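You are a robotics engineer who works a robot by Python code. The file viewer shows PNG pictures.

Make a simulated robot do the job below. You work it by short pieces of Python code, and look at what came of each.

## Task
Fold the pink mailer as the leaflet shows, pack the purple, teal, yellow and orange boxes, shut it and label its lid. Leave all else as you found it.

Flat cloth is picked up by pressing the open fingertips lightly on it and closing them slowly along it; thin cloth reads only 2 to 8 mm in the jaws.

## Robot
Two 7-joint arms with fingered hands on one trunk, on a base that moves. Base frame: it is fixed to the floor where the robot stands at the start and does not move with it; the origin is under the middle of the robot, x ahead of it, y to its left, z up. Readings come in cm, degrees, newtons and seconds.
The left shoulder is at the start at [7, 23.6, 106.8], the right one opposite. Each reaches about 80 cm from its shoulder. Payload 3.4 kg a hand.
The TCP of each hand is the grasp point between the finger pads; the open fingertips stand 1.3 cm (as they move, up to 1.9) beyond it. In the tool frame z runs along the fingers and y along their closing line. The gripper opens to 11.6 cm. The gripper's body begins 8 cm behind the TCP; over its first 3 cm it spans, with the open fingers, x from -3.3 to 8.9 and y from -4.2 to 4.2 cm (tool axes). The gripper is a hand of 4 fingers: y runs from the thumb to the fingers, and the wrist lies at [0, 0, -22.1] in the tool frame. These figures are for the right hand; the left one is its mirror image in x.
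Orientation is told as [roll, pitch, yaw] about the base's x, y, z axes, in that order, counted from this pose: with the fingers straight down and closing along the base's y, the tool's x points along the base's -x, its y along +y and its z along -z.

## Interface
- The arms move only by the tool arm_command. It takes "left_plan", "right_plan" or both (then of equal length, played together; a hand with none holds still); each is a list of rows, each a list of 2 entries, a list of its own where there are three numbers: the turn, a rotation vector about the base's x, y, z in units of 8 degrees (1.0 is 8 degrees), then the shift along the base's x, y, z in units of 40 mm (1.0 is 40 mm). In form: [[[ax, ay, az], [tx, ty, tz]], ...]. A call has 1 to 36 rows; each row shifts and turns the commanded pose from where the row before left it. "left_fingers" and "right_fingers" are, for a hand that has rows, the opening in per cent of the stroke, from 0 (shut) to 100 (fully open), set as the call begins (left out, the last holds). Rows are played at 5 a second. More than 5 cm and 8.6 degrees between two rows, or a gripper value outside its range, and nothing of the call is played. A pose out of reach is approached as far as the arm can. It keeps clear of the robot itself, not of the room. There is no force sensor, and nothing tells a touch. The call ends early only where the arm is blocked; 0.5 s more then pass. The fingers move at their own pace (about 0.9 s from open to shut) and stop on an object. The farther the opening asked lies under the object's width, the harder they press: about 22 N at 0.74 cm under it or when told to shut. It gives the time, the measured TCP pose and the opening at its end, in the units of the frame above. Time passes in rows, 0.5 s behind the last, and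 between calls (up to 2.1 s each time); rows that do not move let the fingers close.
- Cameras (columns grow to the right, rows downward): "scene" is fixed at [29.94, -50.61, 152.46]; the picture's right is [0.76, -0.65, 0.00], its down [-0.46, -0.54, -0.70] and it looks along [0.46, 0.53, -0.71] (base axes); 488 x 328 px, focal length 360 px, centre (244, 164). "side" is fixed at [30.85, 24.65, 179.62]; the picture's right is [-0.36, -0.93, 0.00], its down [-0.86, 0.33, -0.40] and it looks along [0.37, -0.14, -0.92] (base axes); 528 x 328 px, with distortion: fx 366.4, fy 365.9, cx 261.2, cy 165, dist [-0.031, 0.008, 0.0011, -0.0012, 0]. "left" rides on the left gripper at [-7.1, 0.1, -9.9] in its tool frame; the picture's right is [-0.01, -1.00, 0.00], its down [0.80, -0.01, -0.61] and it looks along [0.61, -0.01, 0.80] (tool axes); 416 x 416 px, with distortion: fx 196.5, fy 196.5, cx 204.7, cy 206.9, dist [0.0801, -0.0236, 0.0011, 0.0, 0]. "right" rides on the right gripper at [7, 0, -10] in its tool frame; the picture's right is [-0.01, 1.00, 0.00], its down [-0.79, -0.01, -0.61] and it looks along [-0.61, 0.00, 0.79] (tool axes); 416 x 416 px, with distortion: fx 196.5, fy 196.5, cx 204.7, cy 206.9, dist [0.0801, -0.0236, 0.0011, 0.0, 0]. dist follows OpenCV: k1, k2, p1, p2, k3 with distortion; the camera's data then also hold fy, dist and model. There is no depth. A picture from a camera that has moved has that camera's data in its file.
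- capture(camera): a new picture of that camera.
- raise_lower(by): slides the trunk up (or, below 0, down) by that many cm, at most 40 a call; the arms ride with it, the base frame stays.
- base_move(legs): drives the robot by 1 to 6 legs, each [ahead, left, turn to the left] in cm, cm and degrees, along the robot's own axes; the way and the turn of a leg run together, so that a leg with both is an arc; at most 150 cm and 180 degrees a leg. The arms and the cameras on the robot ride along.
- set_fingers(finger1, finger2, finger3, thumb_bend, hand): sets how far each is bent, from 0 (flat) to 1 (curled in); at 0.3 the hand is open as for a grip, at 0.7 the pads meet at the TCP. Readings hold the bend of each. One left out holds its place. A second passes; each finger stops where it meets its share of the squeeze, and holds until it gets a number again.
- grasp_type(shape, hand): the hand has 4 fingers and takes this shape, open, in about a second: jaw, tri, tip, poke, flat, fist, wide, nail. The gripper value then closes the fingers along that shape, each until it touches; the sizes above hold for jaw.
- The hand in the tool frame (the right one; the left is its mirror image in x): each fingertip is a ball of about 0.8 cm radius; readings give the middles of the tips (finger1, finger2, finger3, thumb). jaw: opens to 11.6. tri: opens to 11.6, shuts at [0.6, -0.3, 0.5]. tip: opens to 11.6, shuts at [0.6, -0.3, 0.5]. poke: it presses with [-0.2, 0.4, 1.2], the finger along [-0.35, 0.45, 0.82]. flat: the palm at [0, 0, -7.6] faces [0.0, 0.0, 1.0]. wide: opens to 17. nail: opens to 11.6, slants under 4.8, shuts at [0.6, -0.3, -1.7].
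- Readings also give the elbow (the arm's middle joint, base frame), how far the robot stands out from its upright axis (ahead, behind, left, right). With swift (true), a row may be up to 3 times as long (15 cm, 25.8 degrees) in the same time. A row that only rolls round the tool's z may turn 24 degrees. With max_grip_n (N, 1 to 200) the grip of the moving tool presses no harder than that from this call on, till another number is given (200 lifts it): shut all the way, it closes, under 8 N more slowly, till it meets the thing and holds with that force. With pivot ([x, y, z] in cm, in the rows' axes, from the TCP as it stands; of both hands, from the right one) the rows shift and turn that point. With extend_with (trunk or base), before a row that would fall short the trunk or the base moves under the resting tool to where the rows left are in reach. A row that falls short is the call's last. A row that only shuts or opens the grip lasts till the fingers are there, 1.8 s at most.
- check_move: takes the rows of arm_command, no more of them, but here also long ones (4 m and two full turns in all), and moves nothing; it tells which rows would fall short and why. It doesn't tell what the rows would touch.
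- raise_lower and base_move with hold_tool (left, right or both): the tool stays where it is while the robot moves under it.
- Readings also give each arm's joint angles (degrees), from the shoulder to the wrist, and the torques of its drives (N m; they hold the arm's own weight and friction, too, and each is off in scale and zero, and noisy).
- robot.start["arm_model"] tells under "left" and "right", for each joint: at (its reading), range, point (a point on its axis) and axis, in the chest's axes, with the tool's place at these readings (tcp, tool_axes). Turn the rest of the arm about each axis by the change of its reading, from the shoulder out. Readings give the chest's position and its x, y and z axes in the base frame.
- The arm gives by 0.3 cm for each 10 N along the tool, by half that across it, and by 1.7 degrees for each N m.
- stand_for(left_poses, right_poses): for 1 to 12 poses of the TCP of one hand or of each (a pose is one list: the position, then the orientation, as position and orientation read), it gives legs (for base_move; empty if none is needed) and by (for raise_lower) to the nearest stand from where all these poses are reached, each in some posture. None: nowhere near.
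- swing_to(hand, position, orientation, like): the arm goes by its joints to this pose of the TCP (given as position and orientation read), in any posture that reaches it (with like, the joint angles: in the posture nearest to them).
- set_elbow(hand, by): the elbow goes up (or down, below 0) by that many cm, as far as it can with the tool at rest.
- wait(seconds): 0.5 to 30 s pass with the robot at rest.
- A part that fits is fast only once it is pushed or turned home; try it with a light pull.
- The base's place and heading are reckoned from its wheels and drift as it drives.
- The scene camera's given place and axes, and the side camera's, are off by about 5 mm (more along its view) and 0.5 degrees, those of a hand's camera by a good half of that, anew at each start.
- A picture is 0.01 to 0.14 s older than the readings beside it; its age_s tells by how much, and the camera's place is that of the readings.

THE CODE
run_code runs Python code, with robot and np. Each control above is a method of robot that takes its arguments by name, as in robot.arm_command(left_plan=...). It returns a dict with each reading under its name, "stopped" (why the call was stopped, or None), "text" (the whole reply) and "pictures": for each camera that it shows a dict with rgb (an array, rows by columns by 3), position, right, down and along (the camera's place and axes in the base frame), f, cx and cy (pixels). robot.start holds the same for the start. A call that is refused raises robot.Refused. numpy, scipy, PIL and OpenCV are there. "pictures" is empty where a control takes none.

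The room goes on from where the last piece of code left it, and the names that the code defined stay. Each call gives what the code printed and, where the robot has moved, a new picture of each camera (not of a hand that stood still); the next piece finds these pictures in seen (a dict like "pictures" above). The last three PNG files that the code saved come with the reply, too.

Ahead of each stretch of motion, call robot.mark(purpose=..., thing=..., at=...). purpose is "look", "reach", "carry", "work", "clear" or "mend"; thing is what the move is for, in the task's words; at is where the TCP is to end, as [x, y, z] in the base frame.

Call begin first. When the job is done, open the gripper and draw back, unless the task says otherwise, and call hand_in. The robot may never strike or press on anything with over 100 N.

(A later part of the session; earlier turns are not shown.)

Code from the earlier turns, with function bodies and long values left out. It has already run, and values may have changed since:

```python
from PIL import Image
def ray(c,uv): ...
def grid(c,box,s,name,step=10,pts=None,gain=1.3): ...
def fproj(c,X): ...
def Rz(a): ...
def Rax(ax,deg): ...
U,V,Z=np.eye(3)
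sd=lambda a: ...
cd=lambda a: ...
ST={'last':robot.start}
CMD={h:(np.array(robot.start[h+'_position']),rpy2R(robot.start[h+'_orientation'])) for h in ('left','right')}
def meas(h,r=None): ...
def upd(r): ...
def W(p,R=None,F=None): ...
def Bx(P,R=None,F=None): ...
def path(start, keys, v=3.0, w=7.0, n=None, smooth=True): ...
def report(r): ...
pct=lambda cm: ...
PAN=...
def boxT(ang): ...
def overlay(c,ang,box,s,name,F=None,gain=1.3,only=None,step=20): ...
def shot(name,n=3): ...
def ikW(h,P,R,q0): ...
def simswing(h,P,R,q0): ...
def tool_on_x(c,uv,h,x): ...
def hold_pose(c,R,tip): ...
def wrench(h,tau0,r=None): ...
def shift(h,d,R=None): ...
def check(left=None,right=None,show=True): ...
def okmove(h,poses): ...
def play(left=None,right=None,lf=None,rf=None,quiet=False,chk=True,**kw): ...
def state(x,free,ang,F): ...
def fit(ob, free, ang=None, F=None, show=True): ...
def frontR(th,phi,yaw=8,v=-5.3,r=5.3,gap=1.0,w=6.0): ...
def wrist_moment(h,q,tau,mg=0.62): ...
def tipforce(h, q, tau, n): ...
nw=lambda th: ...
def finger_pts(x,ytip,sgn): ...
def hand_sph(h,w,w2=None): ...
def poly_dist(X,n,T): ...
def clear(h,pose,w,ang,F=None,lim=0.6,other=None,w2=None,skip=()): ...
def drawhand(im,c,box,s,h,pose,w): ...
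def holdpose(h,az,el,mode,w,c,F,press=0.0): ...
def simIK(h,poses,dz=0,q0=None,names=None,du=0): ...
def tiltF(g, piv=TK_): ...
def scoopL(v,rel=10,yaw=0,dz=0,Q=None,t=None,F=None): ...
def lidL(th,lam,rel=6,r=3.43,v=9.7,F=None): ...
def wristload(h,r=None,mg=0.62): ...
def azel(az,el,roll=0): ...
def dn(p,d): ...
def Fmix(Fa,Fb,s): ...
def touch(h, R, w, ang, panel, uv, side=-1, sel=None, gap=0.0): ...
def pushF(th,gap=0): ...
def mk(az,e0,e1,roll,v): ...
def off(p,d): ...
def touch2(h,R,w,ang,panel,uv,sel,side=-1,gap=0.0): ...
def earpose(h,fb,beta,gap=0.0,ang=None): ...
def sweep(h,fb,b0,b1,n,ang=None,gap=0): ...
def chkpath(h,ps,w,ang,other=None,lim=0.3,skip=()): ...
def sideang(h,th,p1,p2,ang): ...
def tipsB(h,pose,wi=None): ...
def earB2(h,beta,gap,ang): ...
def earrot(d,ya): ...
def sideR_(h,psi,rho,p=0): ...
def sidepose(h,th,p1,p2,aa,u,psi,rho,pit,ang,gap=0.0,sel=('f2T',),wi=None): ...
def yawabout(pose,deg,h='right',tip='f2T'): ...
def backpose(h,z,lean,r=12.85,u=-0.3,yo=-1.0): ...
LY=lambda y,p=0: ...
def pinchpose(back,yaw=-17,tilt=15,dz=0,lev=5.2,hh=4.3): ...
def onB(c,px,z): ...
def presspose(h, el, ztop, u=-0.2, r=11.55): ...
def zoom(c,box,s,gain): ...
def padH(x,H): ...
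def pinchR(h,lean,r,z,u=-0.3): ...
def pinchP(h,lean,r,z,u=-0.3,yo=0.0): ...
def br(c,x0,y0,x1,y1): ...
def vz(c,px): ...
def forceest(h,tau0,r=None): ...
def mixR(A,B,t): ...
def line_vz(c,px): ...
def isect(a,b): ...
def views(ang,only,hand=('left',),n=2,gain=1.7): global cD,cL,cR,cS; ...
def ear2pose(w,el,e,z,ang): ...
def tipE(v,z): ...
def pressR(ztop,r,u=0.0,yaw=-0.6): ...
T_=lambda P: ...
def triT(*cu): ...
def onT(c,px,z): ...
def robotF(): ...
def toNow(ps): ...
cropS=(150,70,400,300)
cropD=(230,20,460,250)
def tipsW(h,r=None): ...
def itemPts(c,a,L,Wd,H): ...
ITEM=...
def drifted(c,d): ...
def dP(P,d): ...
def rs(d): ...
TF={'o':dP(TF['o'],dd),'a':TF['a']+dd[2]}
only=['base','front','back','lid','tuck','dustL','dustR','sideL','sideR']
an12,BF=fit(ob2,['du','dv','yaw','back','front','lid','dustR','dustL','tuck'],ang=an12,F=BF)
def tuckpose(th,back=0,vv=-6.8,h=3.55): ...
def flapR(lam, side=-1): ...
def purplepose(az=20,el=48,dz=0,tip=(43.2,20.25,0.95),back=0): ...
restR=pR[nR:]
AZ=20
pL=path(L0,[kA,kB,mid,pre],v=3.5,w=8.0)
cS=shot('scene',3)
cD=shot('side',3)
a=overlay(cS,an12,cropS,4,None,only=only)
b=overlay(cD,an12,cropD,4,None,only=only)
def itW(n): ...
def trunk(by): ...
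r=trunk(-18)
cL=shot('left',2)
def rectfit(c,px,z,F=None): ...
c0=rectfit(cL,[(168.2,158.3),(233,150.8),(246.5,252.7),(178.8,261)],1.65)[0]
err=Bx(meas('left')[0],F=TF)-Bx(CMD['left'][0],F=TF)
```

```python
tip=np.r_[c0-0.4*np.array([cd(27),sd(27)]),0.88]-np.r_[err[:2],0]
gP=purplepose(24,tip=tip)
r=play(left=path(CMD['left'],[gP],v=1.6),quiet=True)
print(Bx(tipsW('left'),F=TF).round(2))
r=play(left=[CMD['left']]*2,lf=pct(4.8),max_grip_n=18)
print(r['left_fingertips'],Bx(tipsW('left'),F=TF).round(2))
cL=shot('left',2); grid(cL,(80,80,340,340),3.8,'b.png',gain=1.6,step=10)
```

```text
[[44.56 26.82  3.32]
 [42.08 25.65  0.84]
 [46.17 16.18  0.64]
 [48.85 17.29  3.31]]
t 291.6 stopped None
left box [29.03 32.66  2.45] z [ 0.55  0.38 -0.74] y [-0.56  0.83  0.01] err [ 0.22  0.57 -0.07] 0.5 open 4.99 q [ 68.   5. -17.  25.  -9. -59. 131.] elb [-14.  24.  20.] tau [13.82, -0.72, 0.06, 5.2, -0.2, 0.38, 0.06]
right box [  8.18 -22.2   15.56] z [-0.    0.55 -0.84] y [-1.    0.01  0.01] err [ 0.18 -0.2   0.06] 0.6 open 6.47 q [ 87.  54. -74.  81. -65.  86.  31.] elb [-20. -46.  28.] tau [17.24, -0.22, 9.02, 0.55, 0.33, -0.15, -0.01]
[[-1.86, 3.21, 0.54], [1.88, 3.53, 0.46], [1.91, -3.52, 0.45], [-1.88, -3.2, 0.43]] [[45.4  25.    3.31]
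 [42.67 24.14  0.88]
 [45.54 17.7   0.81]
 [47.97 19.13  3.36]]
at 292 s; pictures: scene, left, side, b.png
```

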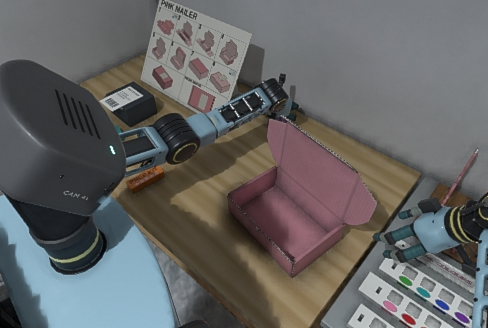

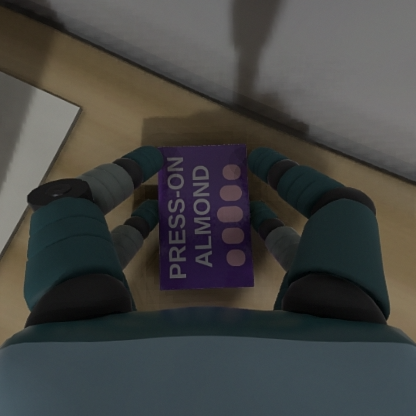

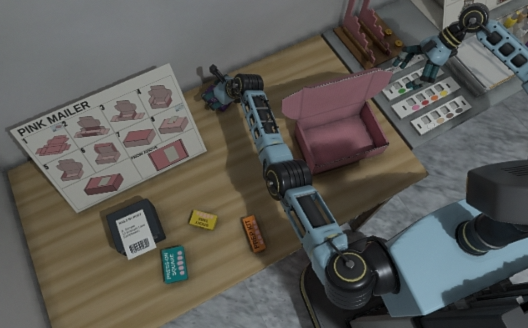

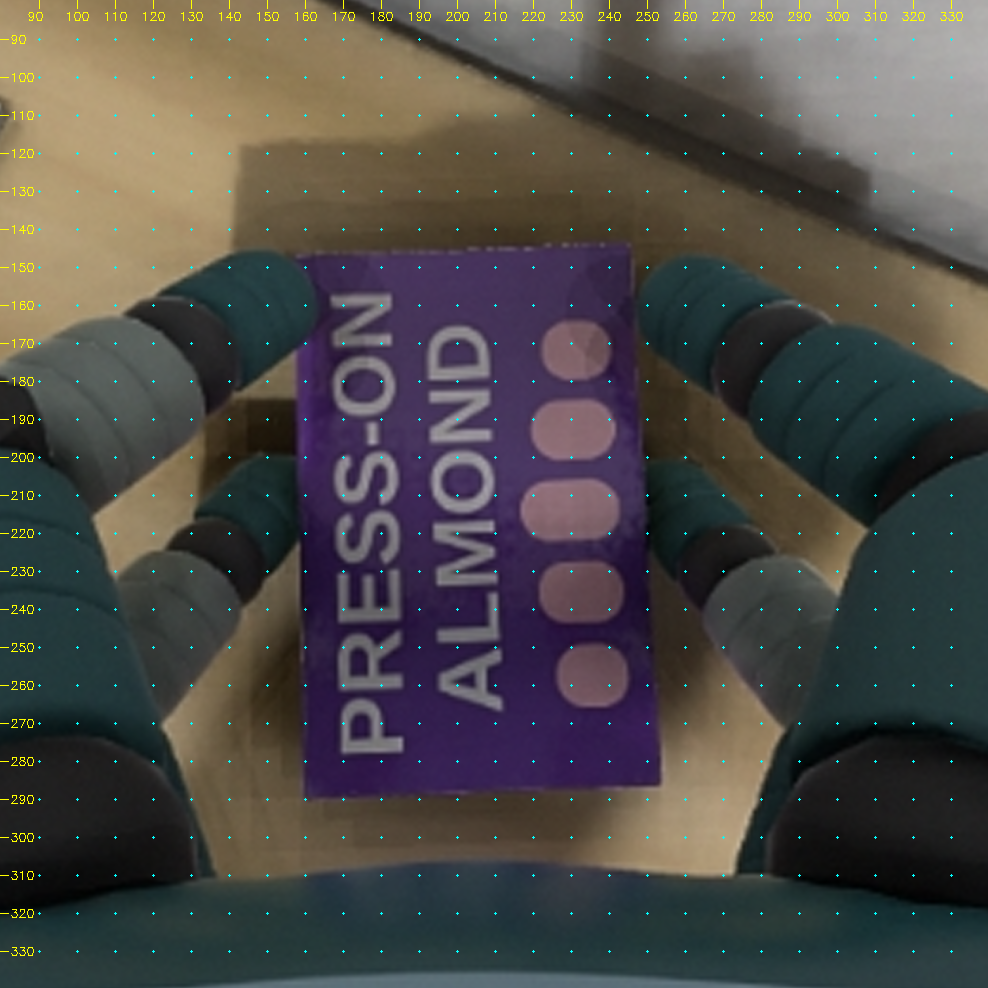

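```python
fitP=rectfit(cL,[(157.3,146.7),(245.6,143.6),(253.5,286.5),(160,289.8)],1.65); print(fitP)
def inhand(h,c,a,z,F=TF):
    P,R=meas(h); Pi,Ri=W(np.r_[c,z],Rz(a),F=F); return R.T@(Pi-P),R.T@Ri
hP=inhand('left',fitP[0],fitP[1],-0.1)   # bottom centre of the item, in the tool frame
print(hP[0].round(2))
robot.mark(purpose='carry',thing='purple box',at=[float(x) for x in W([0.5,-5,2.6]).round(1)])
r=trunk(18)
cL=shot('left',2); grid(cL,(80,80,340,340),3.8,'b.png',gain=1.6,step=10)
```

```text
(array([43.97, 21.09]), np.float64(26.6), np.float64(9.17), np.float64(5.83))
[2.57 0.21 1.12]
stopped None dz 17.7
t 295.0 stopped None
left box [28.86 32.72 20.36] z [ 0.55  0.38 -0.74] y [-0.56  0.83  0.01] err [ 0.06  0.62 -0.16] 0.7 open 4.91 q [ 68.   6. -19.  27.  -7. -60. 131.] elb [-14.  24.  38.] tau [15.1, 0.09, 0.53, 5.98, -0.29, 0.43, 0.01]
right box [  8.26 -22.09  33.43] z [-0.    0.55 -0.84] y [-1.    0.01  0.01] err [ 0.26 -0.09 -0.07] 0.6 open 6.47 q [ 88.  54. -76.  81. -64.  86.  31.] elb [-20. -46.  46.] tau [17.96, 1.11, 9.22, 0.72, 0.34, -0.1, 0.02]
at 295 s; pictures: scene, right, left, side, b.png
```

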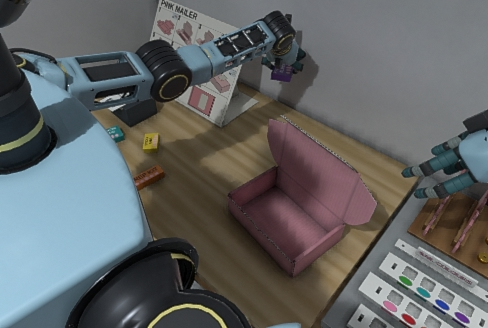

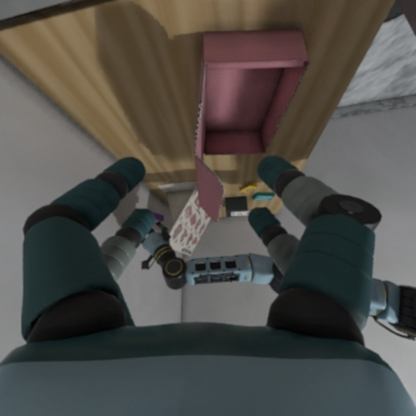

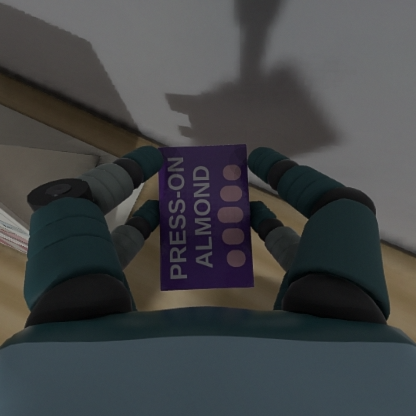

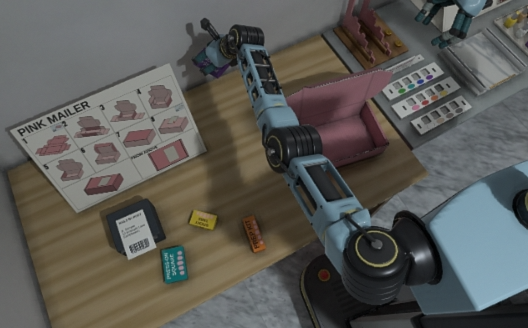

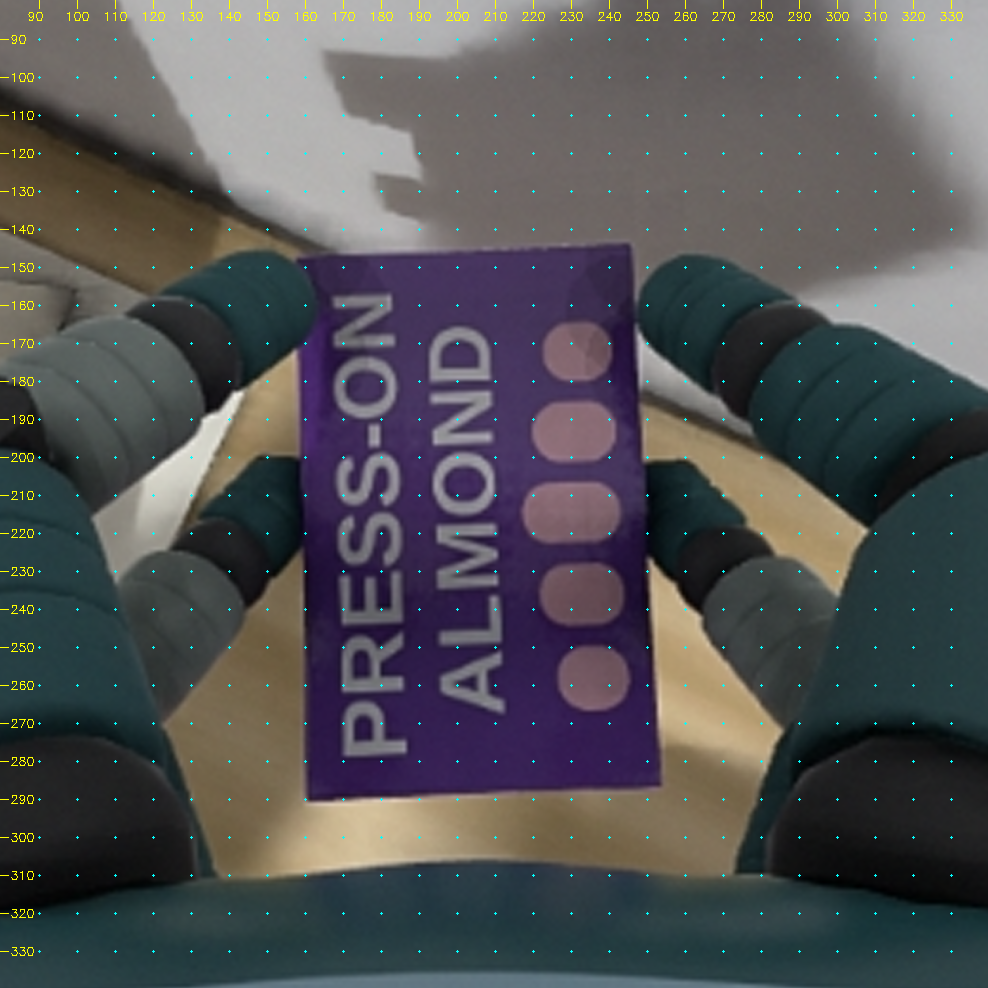

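```python
def forItem(hI,c,a,z,F=None):
    Pi,Ri=W(np.r_[c,z],Rz(a),F=F or BF); R=Ri@hI[1].T; return Pi-R@hI[0],R
def itemclear(hI,dims,pose,ang,F=None):
    L,Wd,H=dims; g=np.array([[x,y,z] for x in np.linspace(-L/2,L/2,7) for y in np.linspace(-Wd/2,Wd/2,5) for z in(0,H)])
    X=Bx(pose[0]+(hI[0]+g@hI[1].T)@pose[1].T,F=F or BF); T=boxT(ang)
    d={n:poly_dist(X,n,T).min() for n in PAN}; n=min(d,key=d.get); return n,round(float(d[n]),1)
put=forItem(hP,(0.2,-5.1),-90,0.3); ab=forItem(hP,(-0.6,-2.5),-90,9.5)
m1=forItem(hP,(8,27.5),-15,16.5); m2=forItem(hP,(-2,13),-70,13)
pL=path(CMD['left'],[m1,m2,(*ab,3.0),(*forItem(hP,(0.2,-5.1),-90,2.5),2.5)],v=3.5,w=8); print(len(pL),okmove('left',pL+[put]))
chkpath('left',pL+[put],5.9,an12,lim=1.5,other=(CMD['right'],6.5))
print([itemclear(hP,(9.2,5.85,1.75),p,an12) for p in pL])
print(clear('left',put,7.6,an12,lim=1.5),Bx(*put))
simIK('left',[m1,m2,ab,put]);
```

```text
22 ok
  row 18 [-0.86 -3.73 11.98] {'tuck': ('wrist', 1.3)}
  row 19 [-0.65 -4.91 10.32] {'tuck': ('wrist', 0.6)}
  row 20 [-0.37 -5.82  7.87] {'tuck': ('wrist', 0.8)}
  row 22 [-0.07 -6.25  2.85] {'base': ('f3n', 0.3), 'table': ('f3n', 0.5)}
[('dustL', 15.2), ('dustL', 12.4), ('dustL', 10.4), ('dustL', 9.6), ('dustL', 9.2), ('dustL', 7.9), ('dustL', 5.9), ('dustL', 4.3), ('dustL', 4.6), ('dustL', 4.7), ('dustL', 4.6), ('dustL', 5.6), ('spineL', 6.3), ('spineL', 5.7), ('spineL', 5.2), ('spineL', 4.7), ('front', 5.4), ('front', 5.3), ('spineR', 4.6), ('spineR', 2.8), ('innerR', 1.8), ('innerR', 1.4)]
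{'base': ('f3T', 0.3), 'front': ('f3p', 1.5), 'back': ('f2p', 1.5), 'table': ('f3T', 0.5)} (array([-0.07, -6.25,  2.85]), array([[ 0.04,  1.  , -0.02],
       [ 0.74, -0.04, -0.67],
       [-0.67,  0.01, -0.74]]))
left 0 err 0.0 0.0 q [ 14.  39.  -8. 110.  43. -72.  91.] elb [-15.  38.  25.] wr [11. 26. 36.]
left 1 err 0.0 0.0 q [ 21.  52. -34. 113.  80. -63.  50.] elb [-13.  41.  30.] wr [ 9. 21. 32.]
left 2 err 0.0 0.0 q [ 43.  28. -59.  91.  80. -65.  40.] elb [-5. 30. 28.] wr [12.  5. 29.]
left 3 err 0.0 0.0 q [ 39.  18. -63.  72.  79. -57.  28.] elb [-6. 25. 26.] wr [13.  2. 19.]
at 295 s; pictures: scene, side
```

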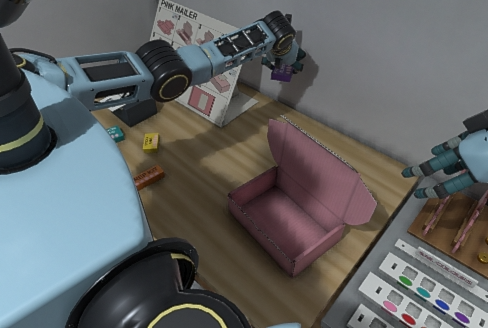

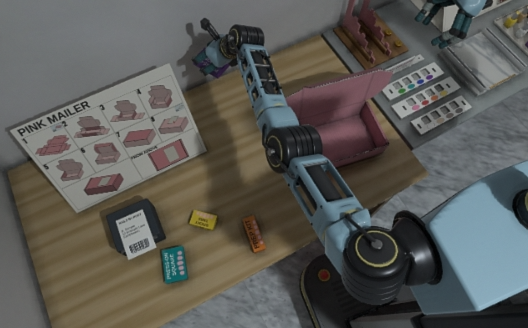

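```python
put=forItem(hP,(0.0,-5.2),-86,0.25); ab=forItem(hP,(-1.0,-2.8),-76,9.5); lo=forItem(hP,(-0.2,-5.1),-83,2.6)
m1=forItem(hP,(8,27.5),-12,16.5); m2=forItem(hP,(-2,13),-60,13)
pL=path(CMD['left'],[m1,m2,(*ab,3.0),(*lo,2.4),(*put,1.0)],v=3.5,w=8); print(len(pL),okmove('left',pL))
chkpath('left',pL,5.9,an12,lim=1.8,other=(CMD['right'],6.5))
print([itemclear(hP,(9.2,5.85,1.75),p,an12) for p in pL])
bad=[c for p in pL for k,c in clear('left',p,5.9,an12,lim=1.4).items() if k not in('base','table')]
if not bad:
    r=play(left=pL)
    cS=shot('scene',2); cD=shot('side',2); cL=shot('left',2); cR=shot('right',2)
    a=overlay(cS,an12,cropS,4,None,only=only); b=overlay(cD,an12,cropD,4,None,only=only)
    Image.fromarray(np.hstack([a,b])).save('a.png')
    overlay(cL,an12,(0,0,416,416),2.4,'b.png',only=only+['innerR'],gain=1.7)
    print(Bx(tipsW('left')).round(2))
```

```text
23 ok
  row 19 [-0.43 -6.11  6.33] {'front': ('f3p', 1.3)}
  row 20 [-0.3  -6.3   4.66] {'front': ('f3p', 1.1)}
  row 21 [-0.22 -6.35  3.52] {'base': ('f3n', 0.9), 'front': ('f3p', 1.2), 'table': ('f3n', 1.1)}
  row 22 [-0.19 -6.37  2.8 ] {'base': ('f3n', 0.2), 'front': ('f3p', 1.3), 'table': ('f3n', 0.4)}
[('dustL', 15.0), ('dustL', 12.1), ('dustL', 10.1), ('dustL', 9.4), ('dustL', 8.8), ('dustL', 7.3), ('dustL', 5.0), ('dustL', 4.1), ('dustL', 4.8), ('dustL', 4.5), ('dustL', 5.5), ('lid', 5.9), ('spineL', 5.4), ('spineL', 4.9), ('spineL', 5.0), ('front', 4.7), ('front', 4.3), ('spineR', 3.3), ('innerR', 1.8), ('innerR', 1.2), ('innerR', 1.1), ('base', 0.9), ('base', 0.1)]
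at 295 s; pictures: scene, side
```

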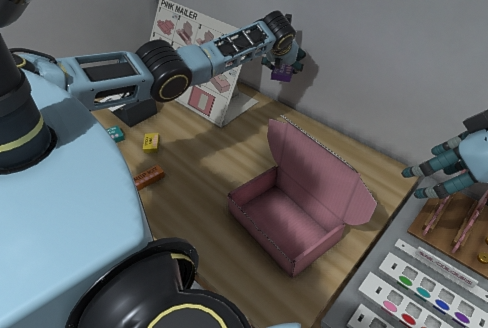

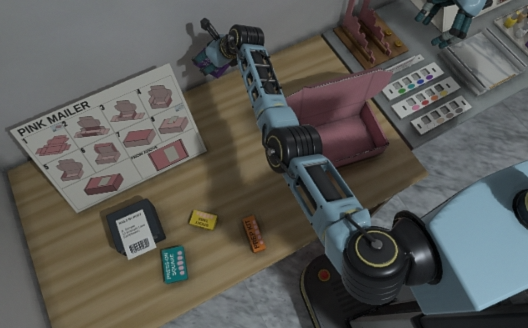

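```python
put=forItem(hP,(0.3,-5.2),-87,0.25); ab=forItem(hP,(-0.8,-2.8),-77,9.5); lo=forItem(hP,(0.2,-5.1),-84,2.6)
pL=path(CMD['left'],[m1,m2,(*ab,3.0),(*lo,2.4),(*put,1.0)],v=3.5,w=8)
bad=[(k,c) for p in pL for k,c in clear('left',p,5.9,an12,lim=1.2).items() if k not in('base','table')]; print(bad)
if not bad:
    r=play(left=pL)
    cS=shot('scene',2); cD=shot('side',2); cL=shot('left',2); cR=shot('right',2)
    a=overlay(cS,an12,cropS,4,None,only=only); b=overlay(cD,an12,cropD,4,None,only=only)
    Image.fromarray(np.hstack([a,b])).save('a.png')
    overlay(cL,an12,(0,0,416,416),2.4,'b.png',only=only+['innerR'],gain=1.7)
    print(Bx(tipsW('left')).round(2))
```

```text
[]
t 300.4 stopped None
left box [ 0.07 -5.61  2.86] z [ 0.02 -0.67 -0.74] y [1.   0.01 0.02] err [-0.01  0.75  0.06] 0.7 open 4.86 q [ 25.   9. -39.  75.  59. -68.  25.] elb [-27.  24.  22.] tau [8.51, -3.31, 1.15, 4.62, 0.28, -0.05, 0.11]
right box [  8.12 -22.38  33.52] z [-0.    0.55 -0.84] y [-1.    0.01  0.01] err [ 0.12 -0.38  0.02] 0.6 open 6.47 q [ 88.  54. -76.  81. -64.  86.  31.] elb [-20. -46.  46.] tau [16.79, -0.34, 8.93, 0.32, 0.36, -0.12, -0.02]
[[ 3.29 -7.31  3.76]
 [ 3.52 -4.53  1.2 ]
 [-3.24 -4.63  1.17]
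 [-3.12 -7.34  3.74]]
at 300 s; pictures: scene, left, side, a.png, b.png
```

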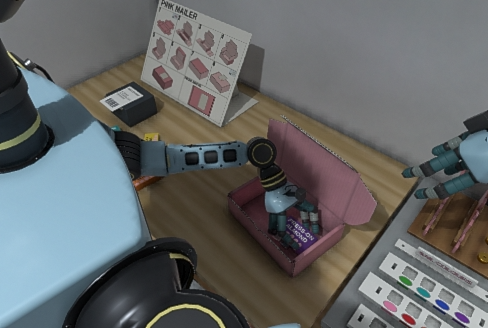

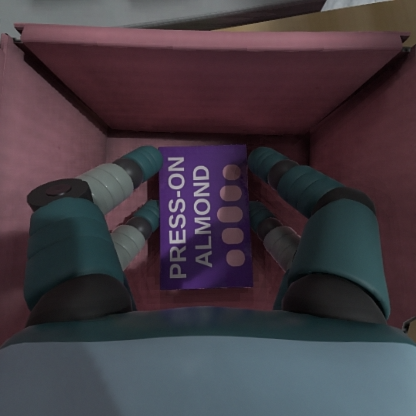

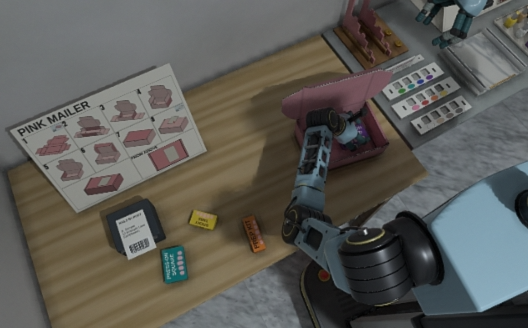

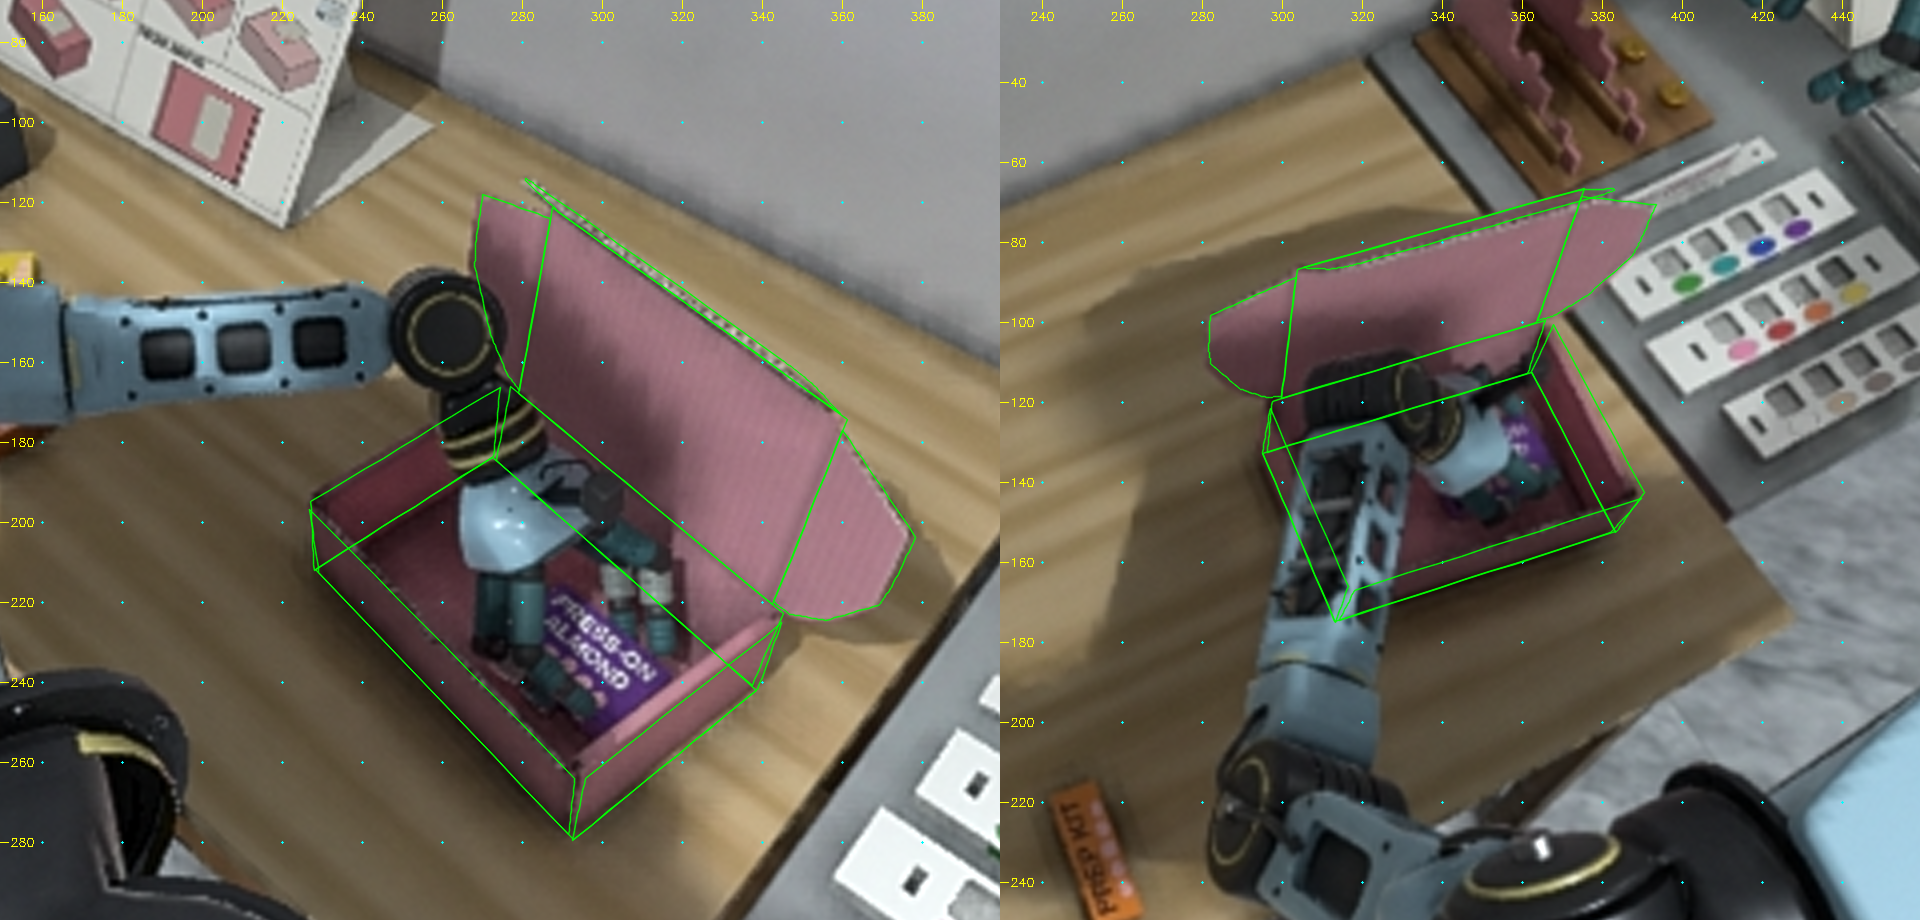

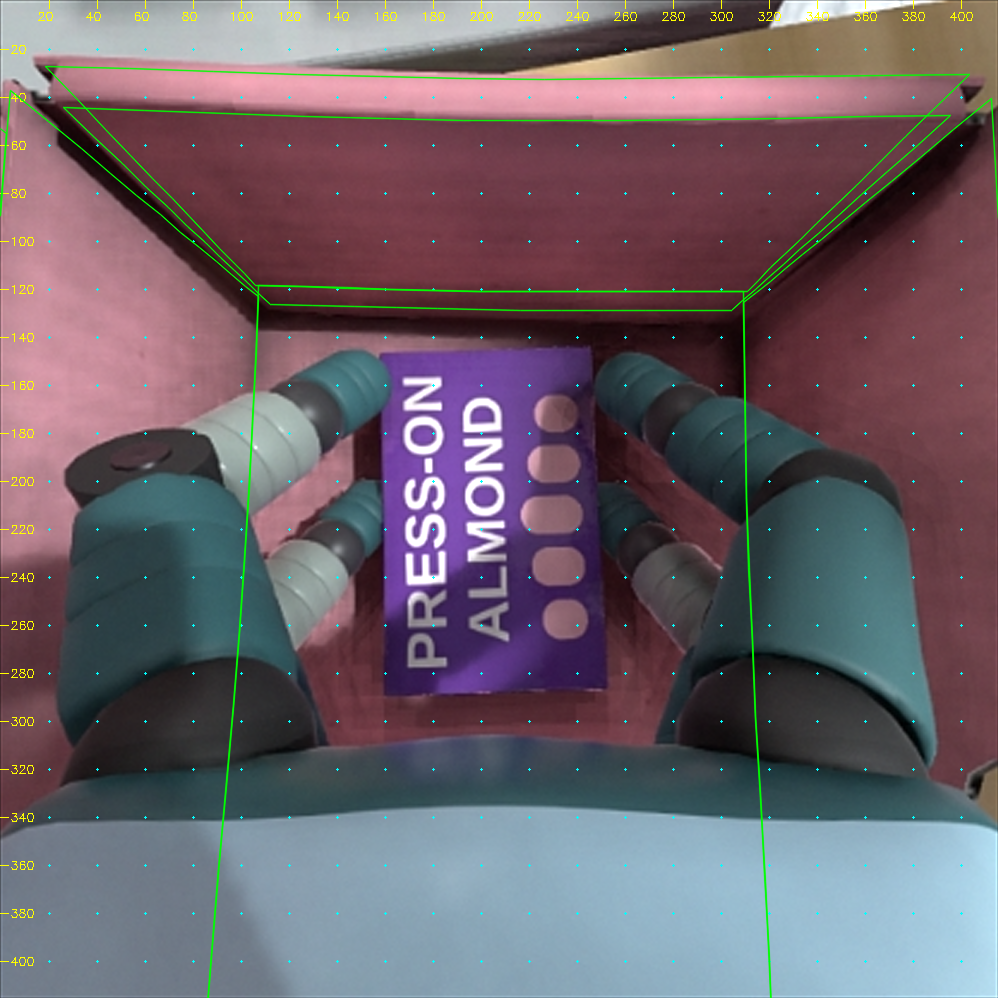

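```python
CMD['left']=(CMD['left'][0]+Rz(BF['a'])@np.array([0,0.65,0]),CMD['left'][1])
def grasp(c,a,el=85,dz=0,along=0,back=0,ztip=0.95):
    R=azel(a,el,-90); t=np.array([0,0,0.5]); p=np.r_[np.array(c)+along*np.array([cd(a),sd(a)]),ztip+dz]
    return W(p-R@t-back*R[:,2],R,F=TF)
def envclear(h,pose,w):
    S,N=hand_sph(h,w); X=Bx(pose[0]+S[:,:3]@pose[1].T,F=TF); out={}
    def bd(lo,hi): return np.linalg.norm(np.maximum(np.maximum(np.array(lo)-X,X-np.array(hi)),0),axis=1)-S[:,3]
    for n,lo,hi in(('label',(5.77,55.85,6.9),(17.6,64.3,7.5)),('printer',(9,53.8,0),(20.3,66,7)),('leaflet',(28,33,0),(50,80,32))):
        d=bd(lo,hi); i=d.argmin(); out[n]=(str(N[i]),round(float(d[i]),1))
    return out
put2=forItem(hP,(0.3,-5.15),-87.5,0.12)
p1=path(CMD['left'],[put2],n=2)
b=Bx(*put2); up1=W(b[0]+[-0.1,0.6,2.2],b[1]); up2=W(b[0]+[-1.5,6,10],Rax(Z,12)@b[1])
gT=grasp(ITEM['teal'][0],-15.7,80,along=-0.6); preT=grasp(ITEM['teal'][0],-15.7,80,along=-2.2,dz=6.5)
mT=(W([-2,28,14],F=TF),mixR(up2[1],preT[1],0.55))
p2=path(put2,[(put2[0]+0.05*Z,put2[1],0.04),(*up1,1.8),(*up2,3.2),mT,(*preT,3.5)],v=4,w=8); print(len(p2),okmove('left',p1+p2))
chkpath('left',p2,7.4,an12,lim=1.0)
print(envclear('left',preT,8.6),envclear('left',gT,8.6))
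simIK('left',[up2,mT,preT,gT]);
```

```text
23 ok
  row 0 [ 0.08 -6.31  2.7 ] {'base': ('f3T', 0.1), 'table': ('f3T', 0.3)}
{'label': ('f1T', 3.0), 'printer': ('f1T', 6.3), 'leaflet': ('cam', 22.1)} {'label': ('f1p', 2.0), 'printer': ('f1T', 4.7), 'leaflet': ('cam', 20.6)}
left 0 err 0.0 0.0 q [ 30.  33. -48. 104.  66. -64.  55.] elb [-10.  33.  26.] wr [ 9.  9. 29.]
left 1 err 0.0 0.0 q [ 25. 117. -67. 139.  97. -23.  66.] elb [-25.  48.  56.] wr [-7. 36. 34.]
left 2 err 0.0 0.0 q [ 47. 110. -92.  95. 111. -38.  56.] elb [-26.  49.  50.] wr [-5. 57. 30.]
left 3 err 0.0 0.0 q [ 35.  98. -89.  85. 116. -30.  54.] elb [-22.  49.  47.] wr [-3. 56. 23.]
at 300 s; pictures: scene, side
```

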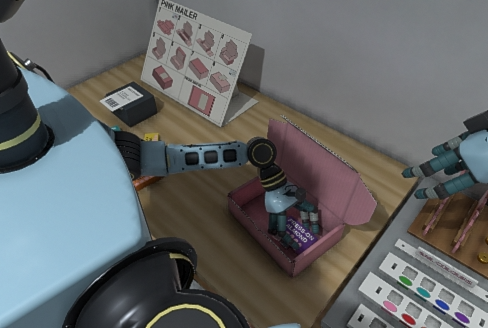

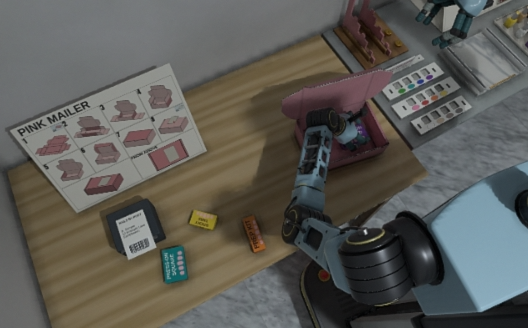

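```python
mT=(W([6,31,14],F=TF),mixR(up2[1],preT[1],0.55))
p2=path(put2,[(put2[0]+0.05*Z,put2[1],0.04),(*up1,1.8),(*up2,3.2),mT,(*preT,3.5)],v=4,w=8); print(len(p2),okmove('left',p1+p2))
chkpath('left',p2,7.4,an12,lim=1.0); print(min(min(v[1] for v in envclear('left',p,7.4).values()) for p in p2))
r=play(left=p1,quiet=True)
robot.mark(purpose='reach',thing='teal box',at=[float(x) for x in gT[0].round(1)])
r=play(left=p2,lf=pct(7.4))
cS=shot('scene',2); cD=shot('side',2); cL=shot('left',2)
a=overlay(cS,an12,cropS,4,None,only=only); b=overlay(cD,an12,cropD,4,None,only=only)
Image.fromarray(np.hstack([a,b])).save('a.png')
grid(cL,(0,0,416,416),2.4,'b.png',pts=fproj(cL,np.vstack([itW('teal'),itW('yellow')])),gain=1.5,step=20)
```

```text
23 ok
  row 0 [ 0.08 -6.31  2.7 ] {'base': ('f3T', 0.1), 'table': ('f3T', 0.3)}
2.1
t 309.4 stopped None
left box [-22.51  58.39   8.02] z [ 0.17 -0.01 -0.98] y [0.11 0.99 0.01] err [0.04 0.   0.08] 0.5 open 7.38 q [-38.  42.  49.  96.  61. -85.  52.] elb [-51.  41.  30.] tau [0.32, 10.97, 4.63, 3.98, 0.24, 0.21, 0.09]
right box [  7.99 -22.1   33.56] z [-0.    0.55 -0.84] y [-1.    0.01  0.01] err [-0.01 -0.1   0.06] 0.6 open 6.47 q [ 88.  54. -76.  81. -64.  86.  31.] elb [-20. -46.  46.] tau [17.97, -0.38, 9.18, 0.4, 0.35, -0.08, 0.02]
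at 309 s; pictures: scene, left, side, a.png, b.png
```

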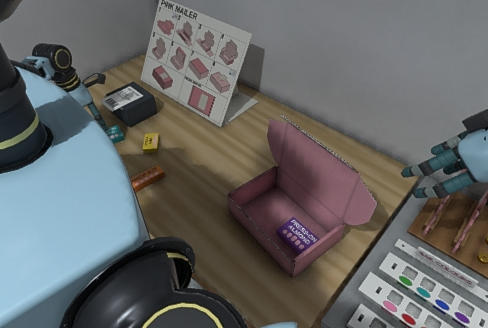

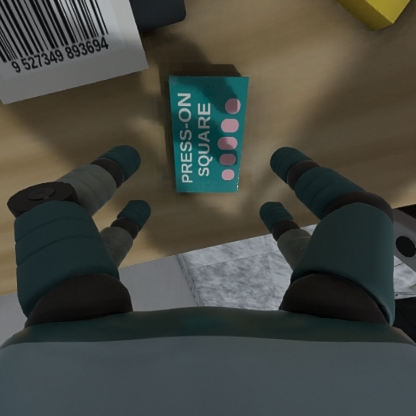

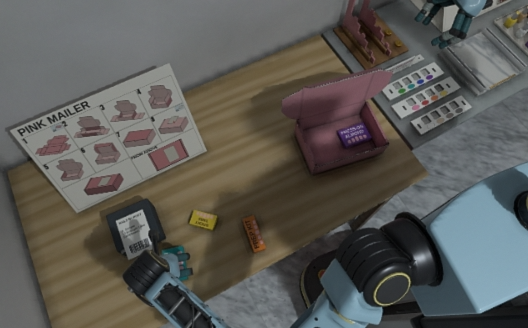

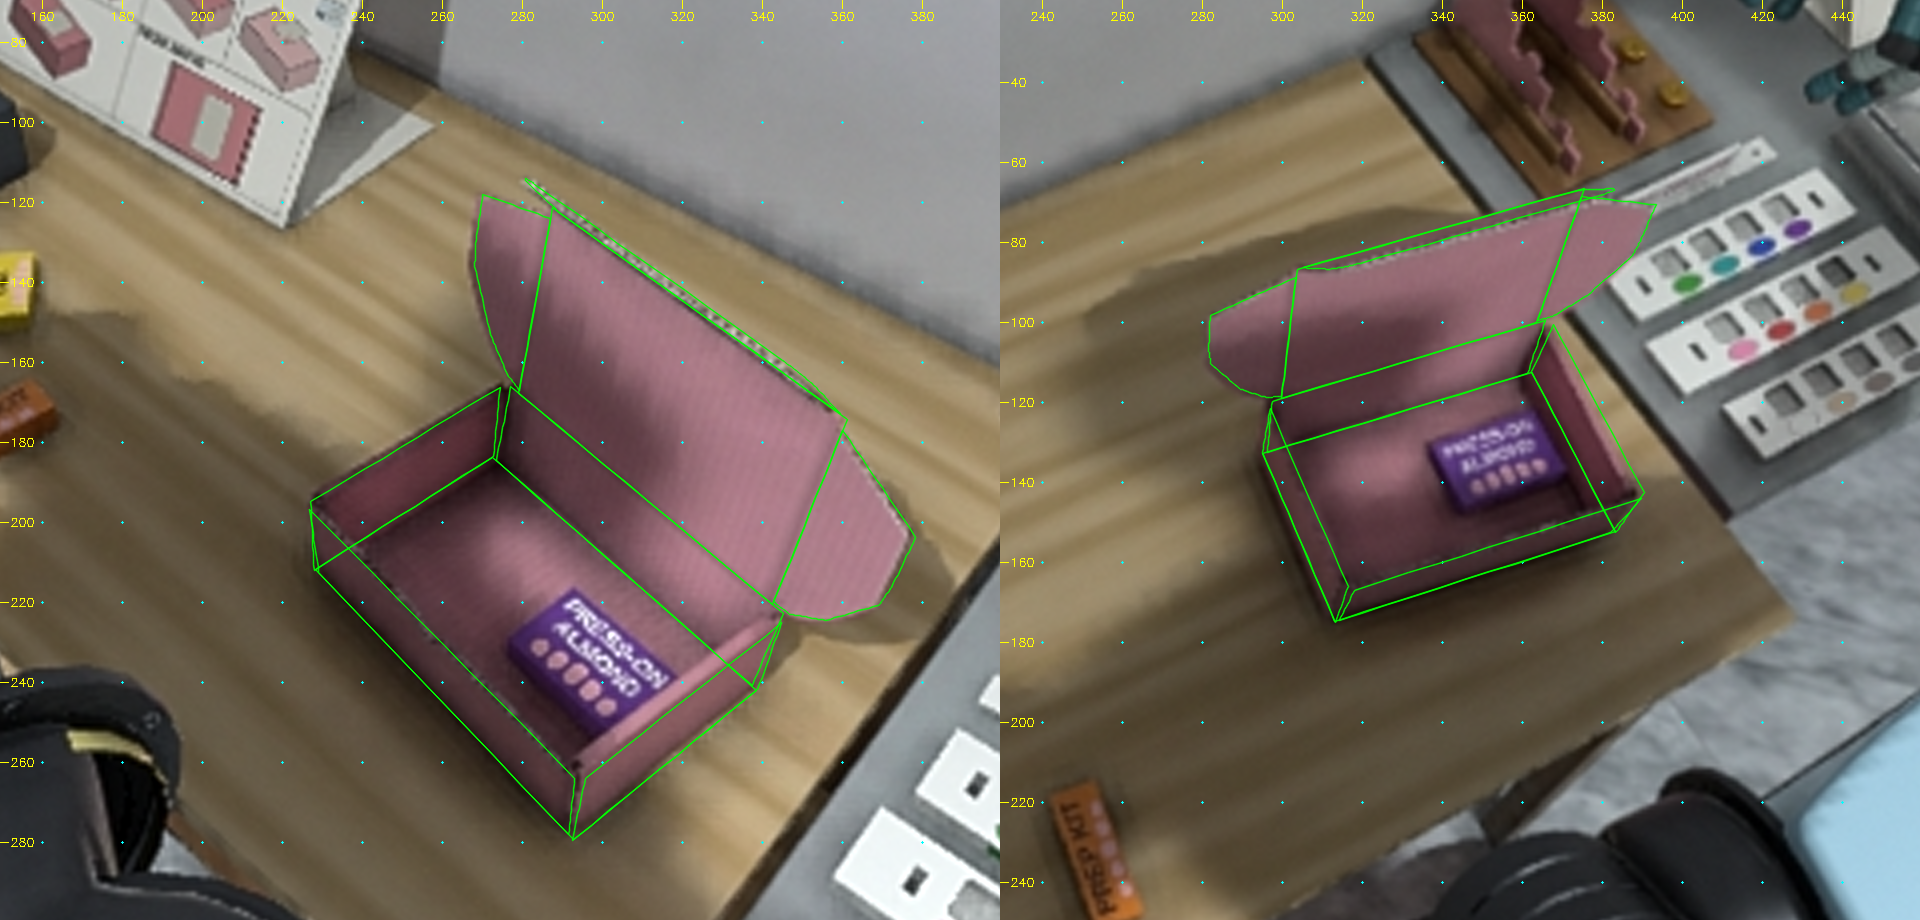

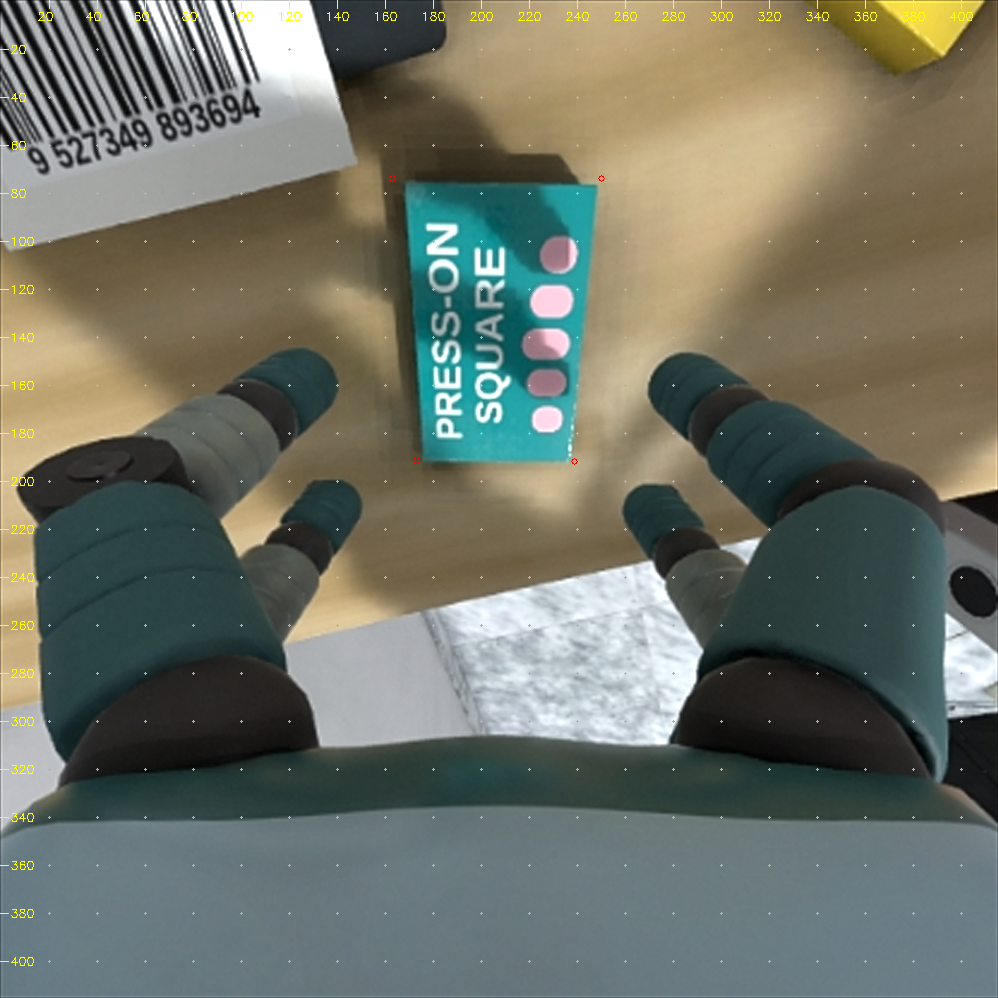

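```python
cLteal=cL
fT=rectfit(cL,[(168.3,75.2),(248.3,76.5),(237.3,191.8),(175,191.5)],1.65); print(fT)
print('purple in box',rectfit(cD,[(336.3,130),(363,121.7),(371,138),(343.8,146.8)],1.85,F=BF))
gT=grasp(fT[0],fT[1],80,along=-0.5,ztip=0.95)
print(envclear('left',gT,7.4),Bx(*gT,F=TF)[0])
r=play(left=path(CMD['left'],[(*grasp(fT[0],fT[1],80,along=-0.7,dz=2.2),2.5),(*gT,1.3)]),quiet=True)
print(Bx(tipsW('left'),F=TF).round(2))
r=play(left=[CMD['left']]*2,lf=pct(4.6),max_grip_n=16)
print(r['left_fingertips'])
cL=shot('left',2); grid(cL,(80,40,340,300),3.8,'b.png',gain=1.6,step=10)
```

```text
(array([ 0.78, 54.81]), np.float64(-16.4), np.float64(9.0), np.float64(5.84))
purple in box (array([ 0.53, -4.91]), np.float64(-89.6), np.float64(9.4), np.float64(6.21))
{'label': ('f1p', 2.0), 'printer': ('f1T', 4.8), 'leaflet': ('cam', 20.6)} [ 0.22 54.98  1.44]
[[ 3.36 58.58  1.5 ]
 [-0.31 59.68  0.73]
 [-2.86 51.05  0.73]
 [ 0.87 49.99  1.4 ]]
t 312.1 stopped None
left box [-20.89  57.98   1.58] z [ 0.17 -0.02 -0.98] y [0.12 0.99 0.01] err [ 0.05 -0.16  0.14] 0.4 open 5.1 q [-32.  42.  38.  87.  57. -76.  50.] elb [-49.  40.  28.] tau [0.8, 9.89, 2.81, 2.63, 0.12, 0.04, 0.02]
right box [  8.16 -22.11  33.61] z [-0.    0.55 -0.84] y [-1.    0.01  0.01] err [ 0.16 -0.11  0.11] 0.6 open 6.47 q [ 88.  54. -76.  81. -64.  86.  31.] elb [-20. -46.  46.] tau [17.28, 0.71, 8.95, 0.58, 0.34, -0.12, 0.01]
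[[-1.9, 3.46, 0.51], [1.92, 3.43, 0.42], [1.78, -3.31, 0.39], [-2.0, -3.12, 0.43]]
at 312 s; pictures: scene, left, side, b.png
```

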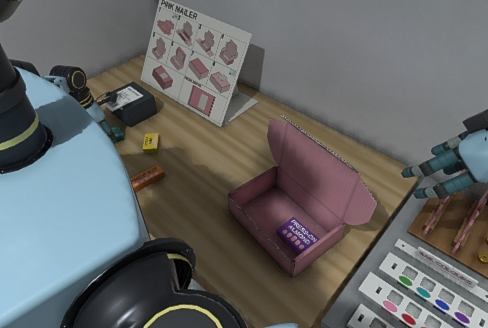

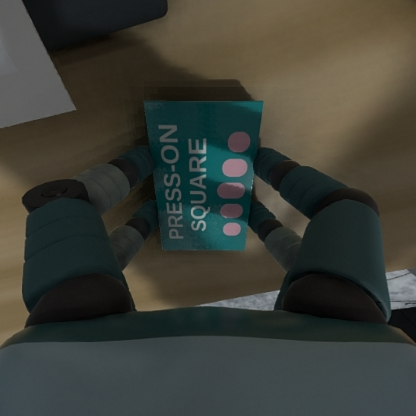

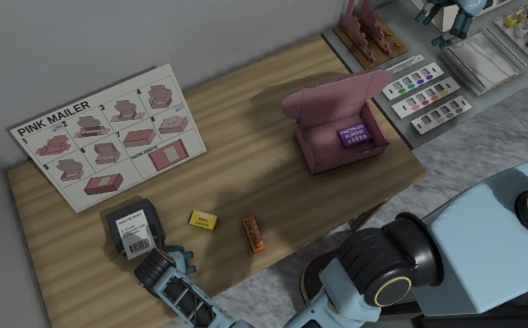

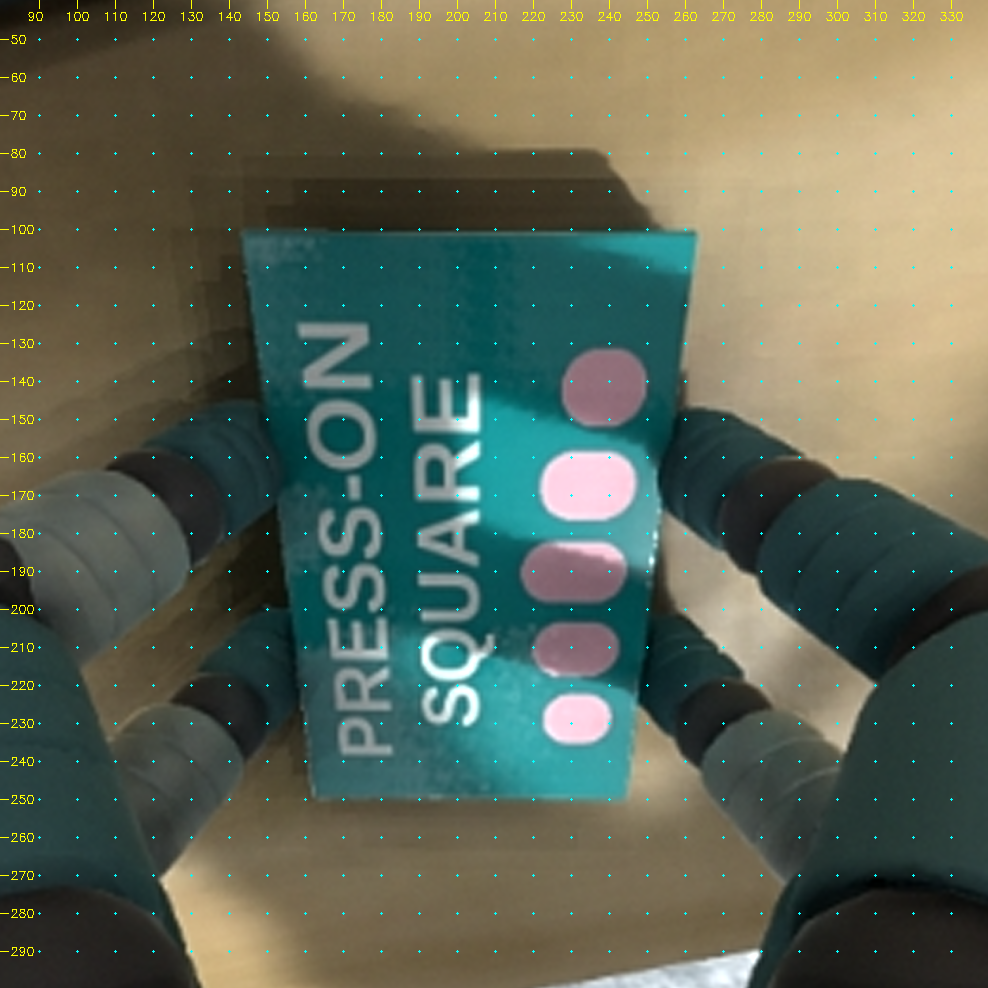

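```python
px1=[(168.3,75.2),(248.3,76.5),(237.3,191.8),(175,191.5)]; px2=[(143.5,100.3),(263,100.6),(244.3,250),(162,249.6)]
for z in(1.65,1.9,2.2,2.5): print(z,rectfit(cLteal,px1,z),rectfit(cL,px2,z))
fT2=rectfit(cL,px2,2.0); hT=inhand('left',fT2[0],fT2[1],-0.1); print(hT[0].round(2))
putT=forItem(hT,(0.3,4.9),-90,0.15); loT=forItem(hT,(0.2,4.9),-89,3.0); abT=forItem(hT,(-1.0,7.0),-84,9.0)
t1=forItem(hT,fT2[0]+np.array([-2.0,-0.8]),fT2[1],2.5,F=TF); t2=forItem(hT,(1,44),-38,8.5,F=TF); t3=forItem(hT,(5,22),-72,11.5,F=TF)
pL=path(CMD['left'],[(*t1,1.5),t2,t3,(*abT,3.5),(*loT,2.4),(*putT,1.1)],v=4,w=8); print(len(pL),okmove('left',pL))
chkpath('left',pL,5.6,an12,lim=1.8)
print([itemclear(hT,(9.0,5.6,2.1),p,an12) for p in pL]); print(min(min(v[1] for v in envclear('left',p,5.6).values()) for p in pL))
simIK('left',[t2,t3,abT,putT]);
```

```text
1.65 (array([ 0.78, 54.81]), np.float64(-16.4), np.float64(9.0), np.float64(5.84)) (array([ 0.59, 54.84]), np.float64(-16.3), np.float64(9.13), np.float64(5.74))
1.9 (array([ 0.82, 54.8 ]), np.float64(-16.4), np.float64(8.87), np.float64(5.75)) (array([ 0.68, 54.81]), np.float64(-16.3), np.float64(8.92), np.float64(5.61))
2.2 (array([ 0.87, 54.79]), np.float64(-16.4), np.float64(8.71), np.float64(5.65)) (array([ 0.8 , 54.78]), np.float64(-16.3), np.float64(8.67), np.float64(5.45))
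2.5 (array([ 0.91, 54.78]), np.float64(-16.4), np.float64(8.55), np.float64(5.55)) (array([ 0.92, 54.74]), np.float64(-16.3), np.float64(8.42), np.float64(5.29))
[-0.16  0.12  1.73]
23 ok
  row 0 [-22.18  57.84   2.38] {'table': ('f3n', 0.6)}
  row 18 [-0.34  5.97  7.79] {'tuck': ('wrist', 1.6)}
  row 19 [0.02 5.4  5.27] {'tuck': ('wrist', 0.5)}
  row 20 [0.11 5.36 3.77] {'tuck': ('wrist', 0.5)}
  row 21 [0.15 5.36 2.61] {'base': ('f3n', 0.6), 'tuck': ('wrist', 0.8), 'table': ('f3n', 0.8)}
  row 22 [0.17 5.36 1.83] {'base': ('f3n', -0.1), 'back': ('f2p', 1.7), 'tuck': ('wrist', 1.2), 'spineL': ('f3p', 1.8), 'innerL': ('f3p', 1.8), 'table': ('f3n', 0.1)}
[('sideL', 43.7), ('sideL', 43.2), ('sideL', 41.6), ('sideL', 37.9), ('sideL', 33.5), ('sideL', 29.7), ('sideL', 25.9), ('sideL', 22.0), ('sideL', 18.2), ('sideL', 14.5), ('sideL', 11.2), ('sideL', 8.0), ('sideL', 5.1), ('spineL', 3.9), ('spineL', 3.5), ('spineL', 3.0), ('spineL', 2.3), ('spineL', 1.4), ('innerL', 0.9), ('innerL', 1.6), ('innerL', 1.7), ('base', 0.8), ('base', 0.1)]
3.2
left 0 err 0.0 0.0 q [-38.  42.  42. 114.  61. -90.  50.] elb [-33.  43.  30.] wr [-3. 46. 32.]
left 1 err 0.0 0.0 q [ 12.  77. -30. 127.  73. -75.  67.] elb [-18.  47.  39.] wr [ 3. 26. 35.]
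left 2 err 0.0 0.0 q [ 66.  36. -84.  98.  74. -75.  65.] elb [-2. 33. 36.] wr [11.  5. 32.]
left 3 err 0.0 0.0 q [ 56.  26. -83.  81.  67. -69.  52.] elb [-3. 28. 32.] wr [13.  3. 24.]
at 312 s; pictures: scene, side
```

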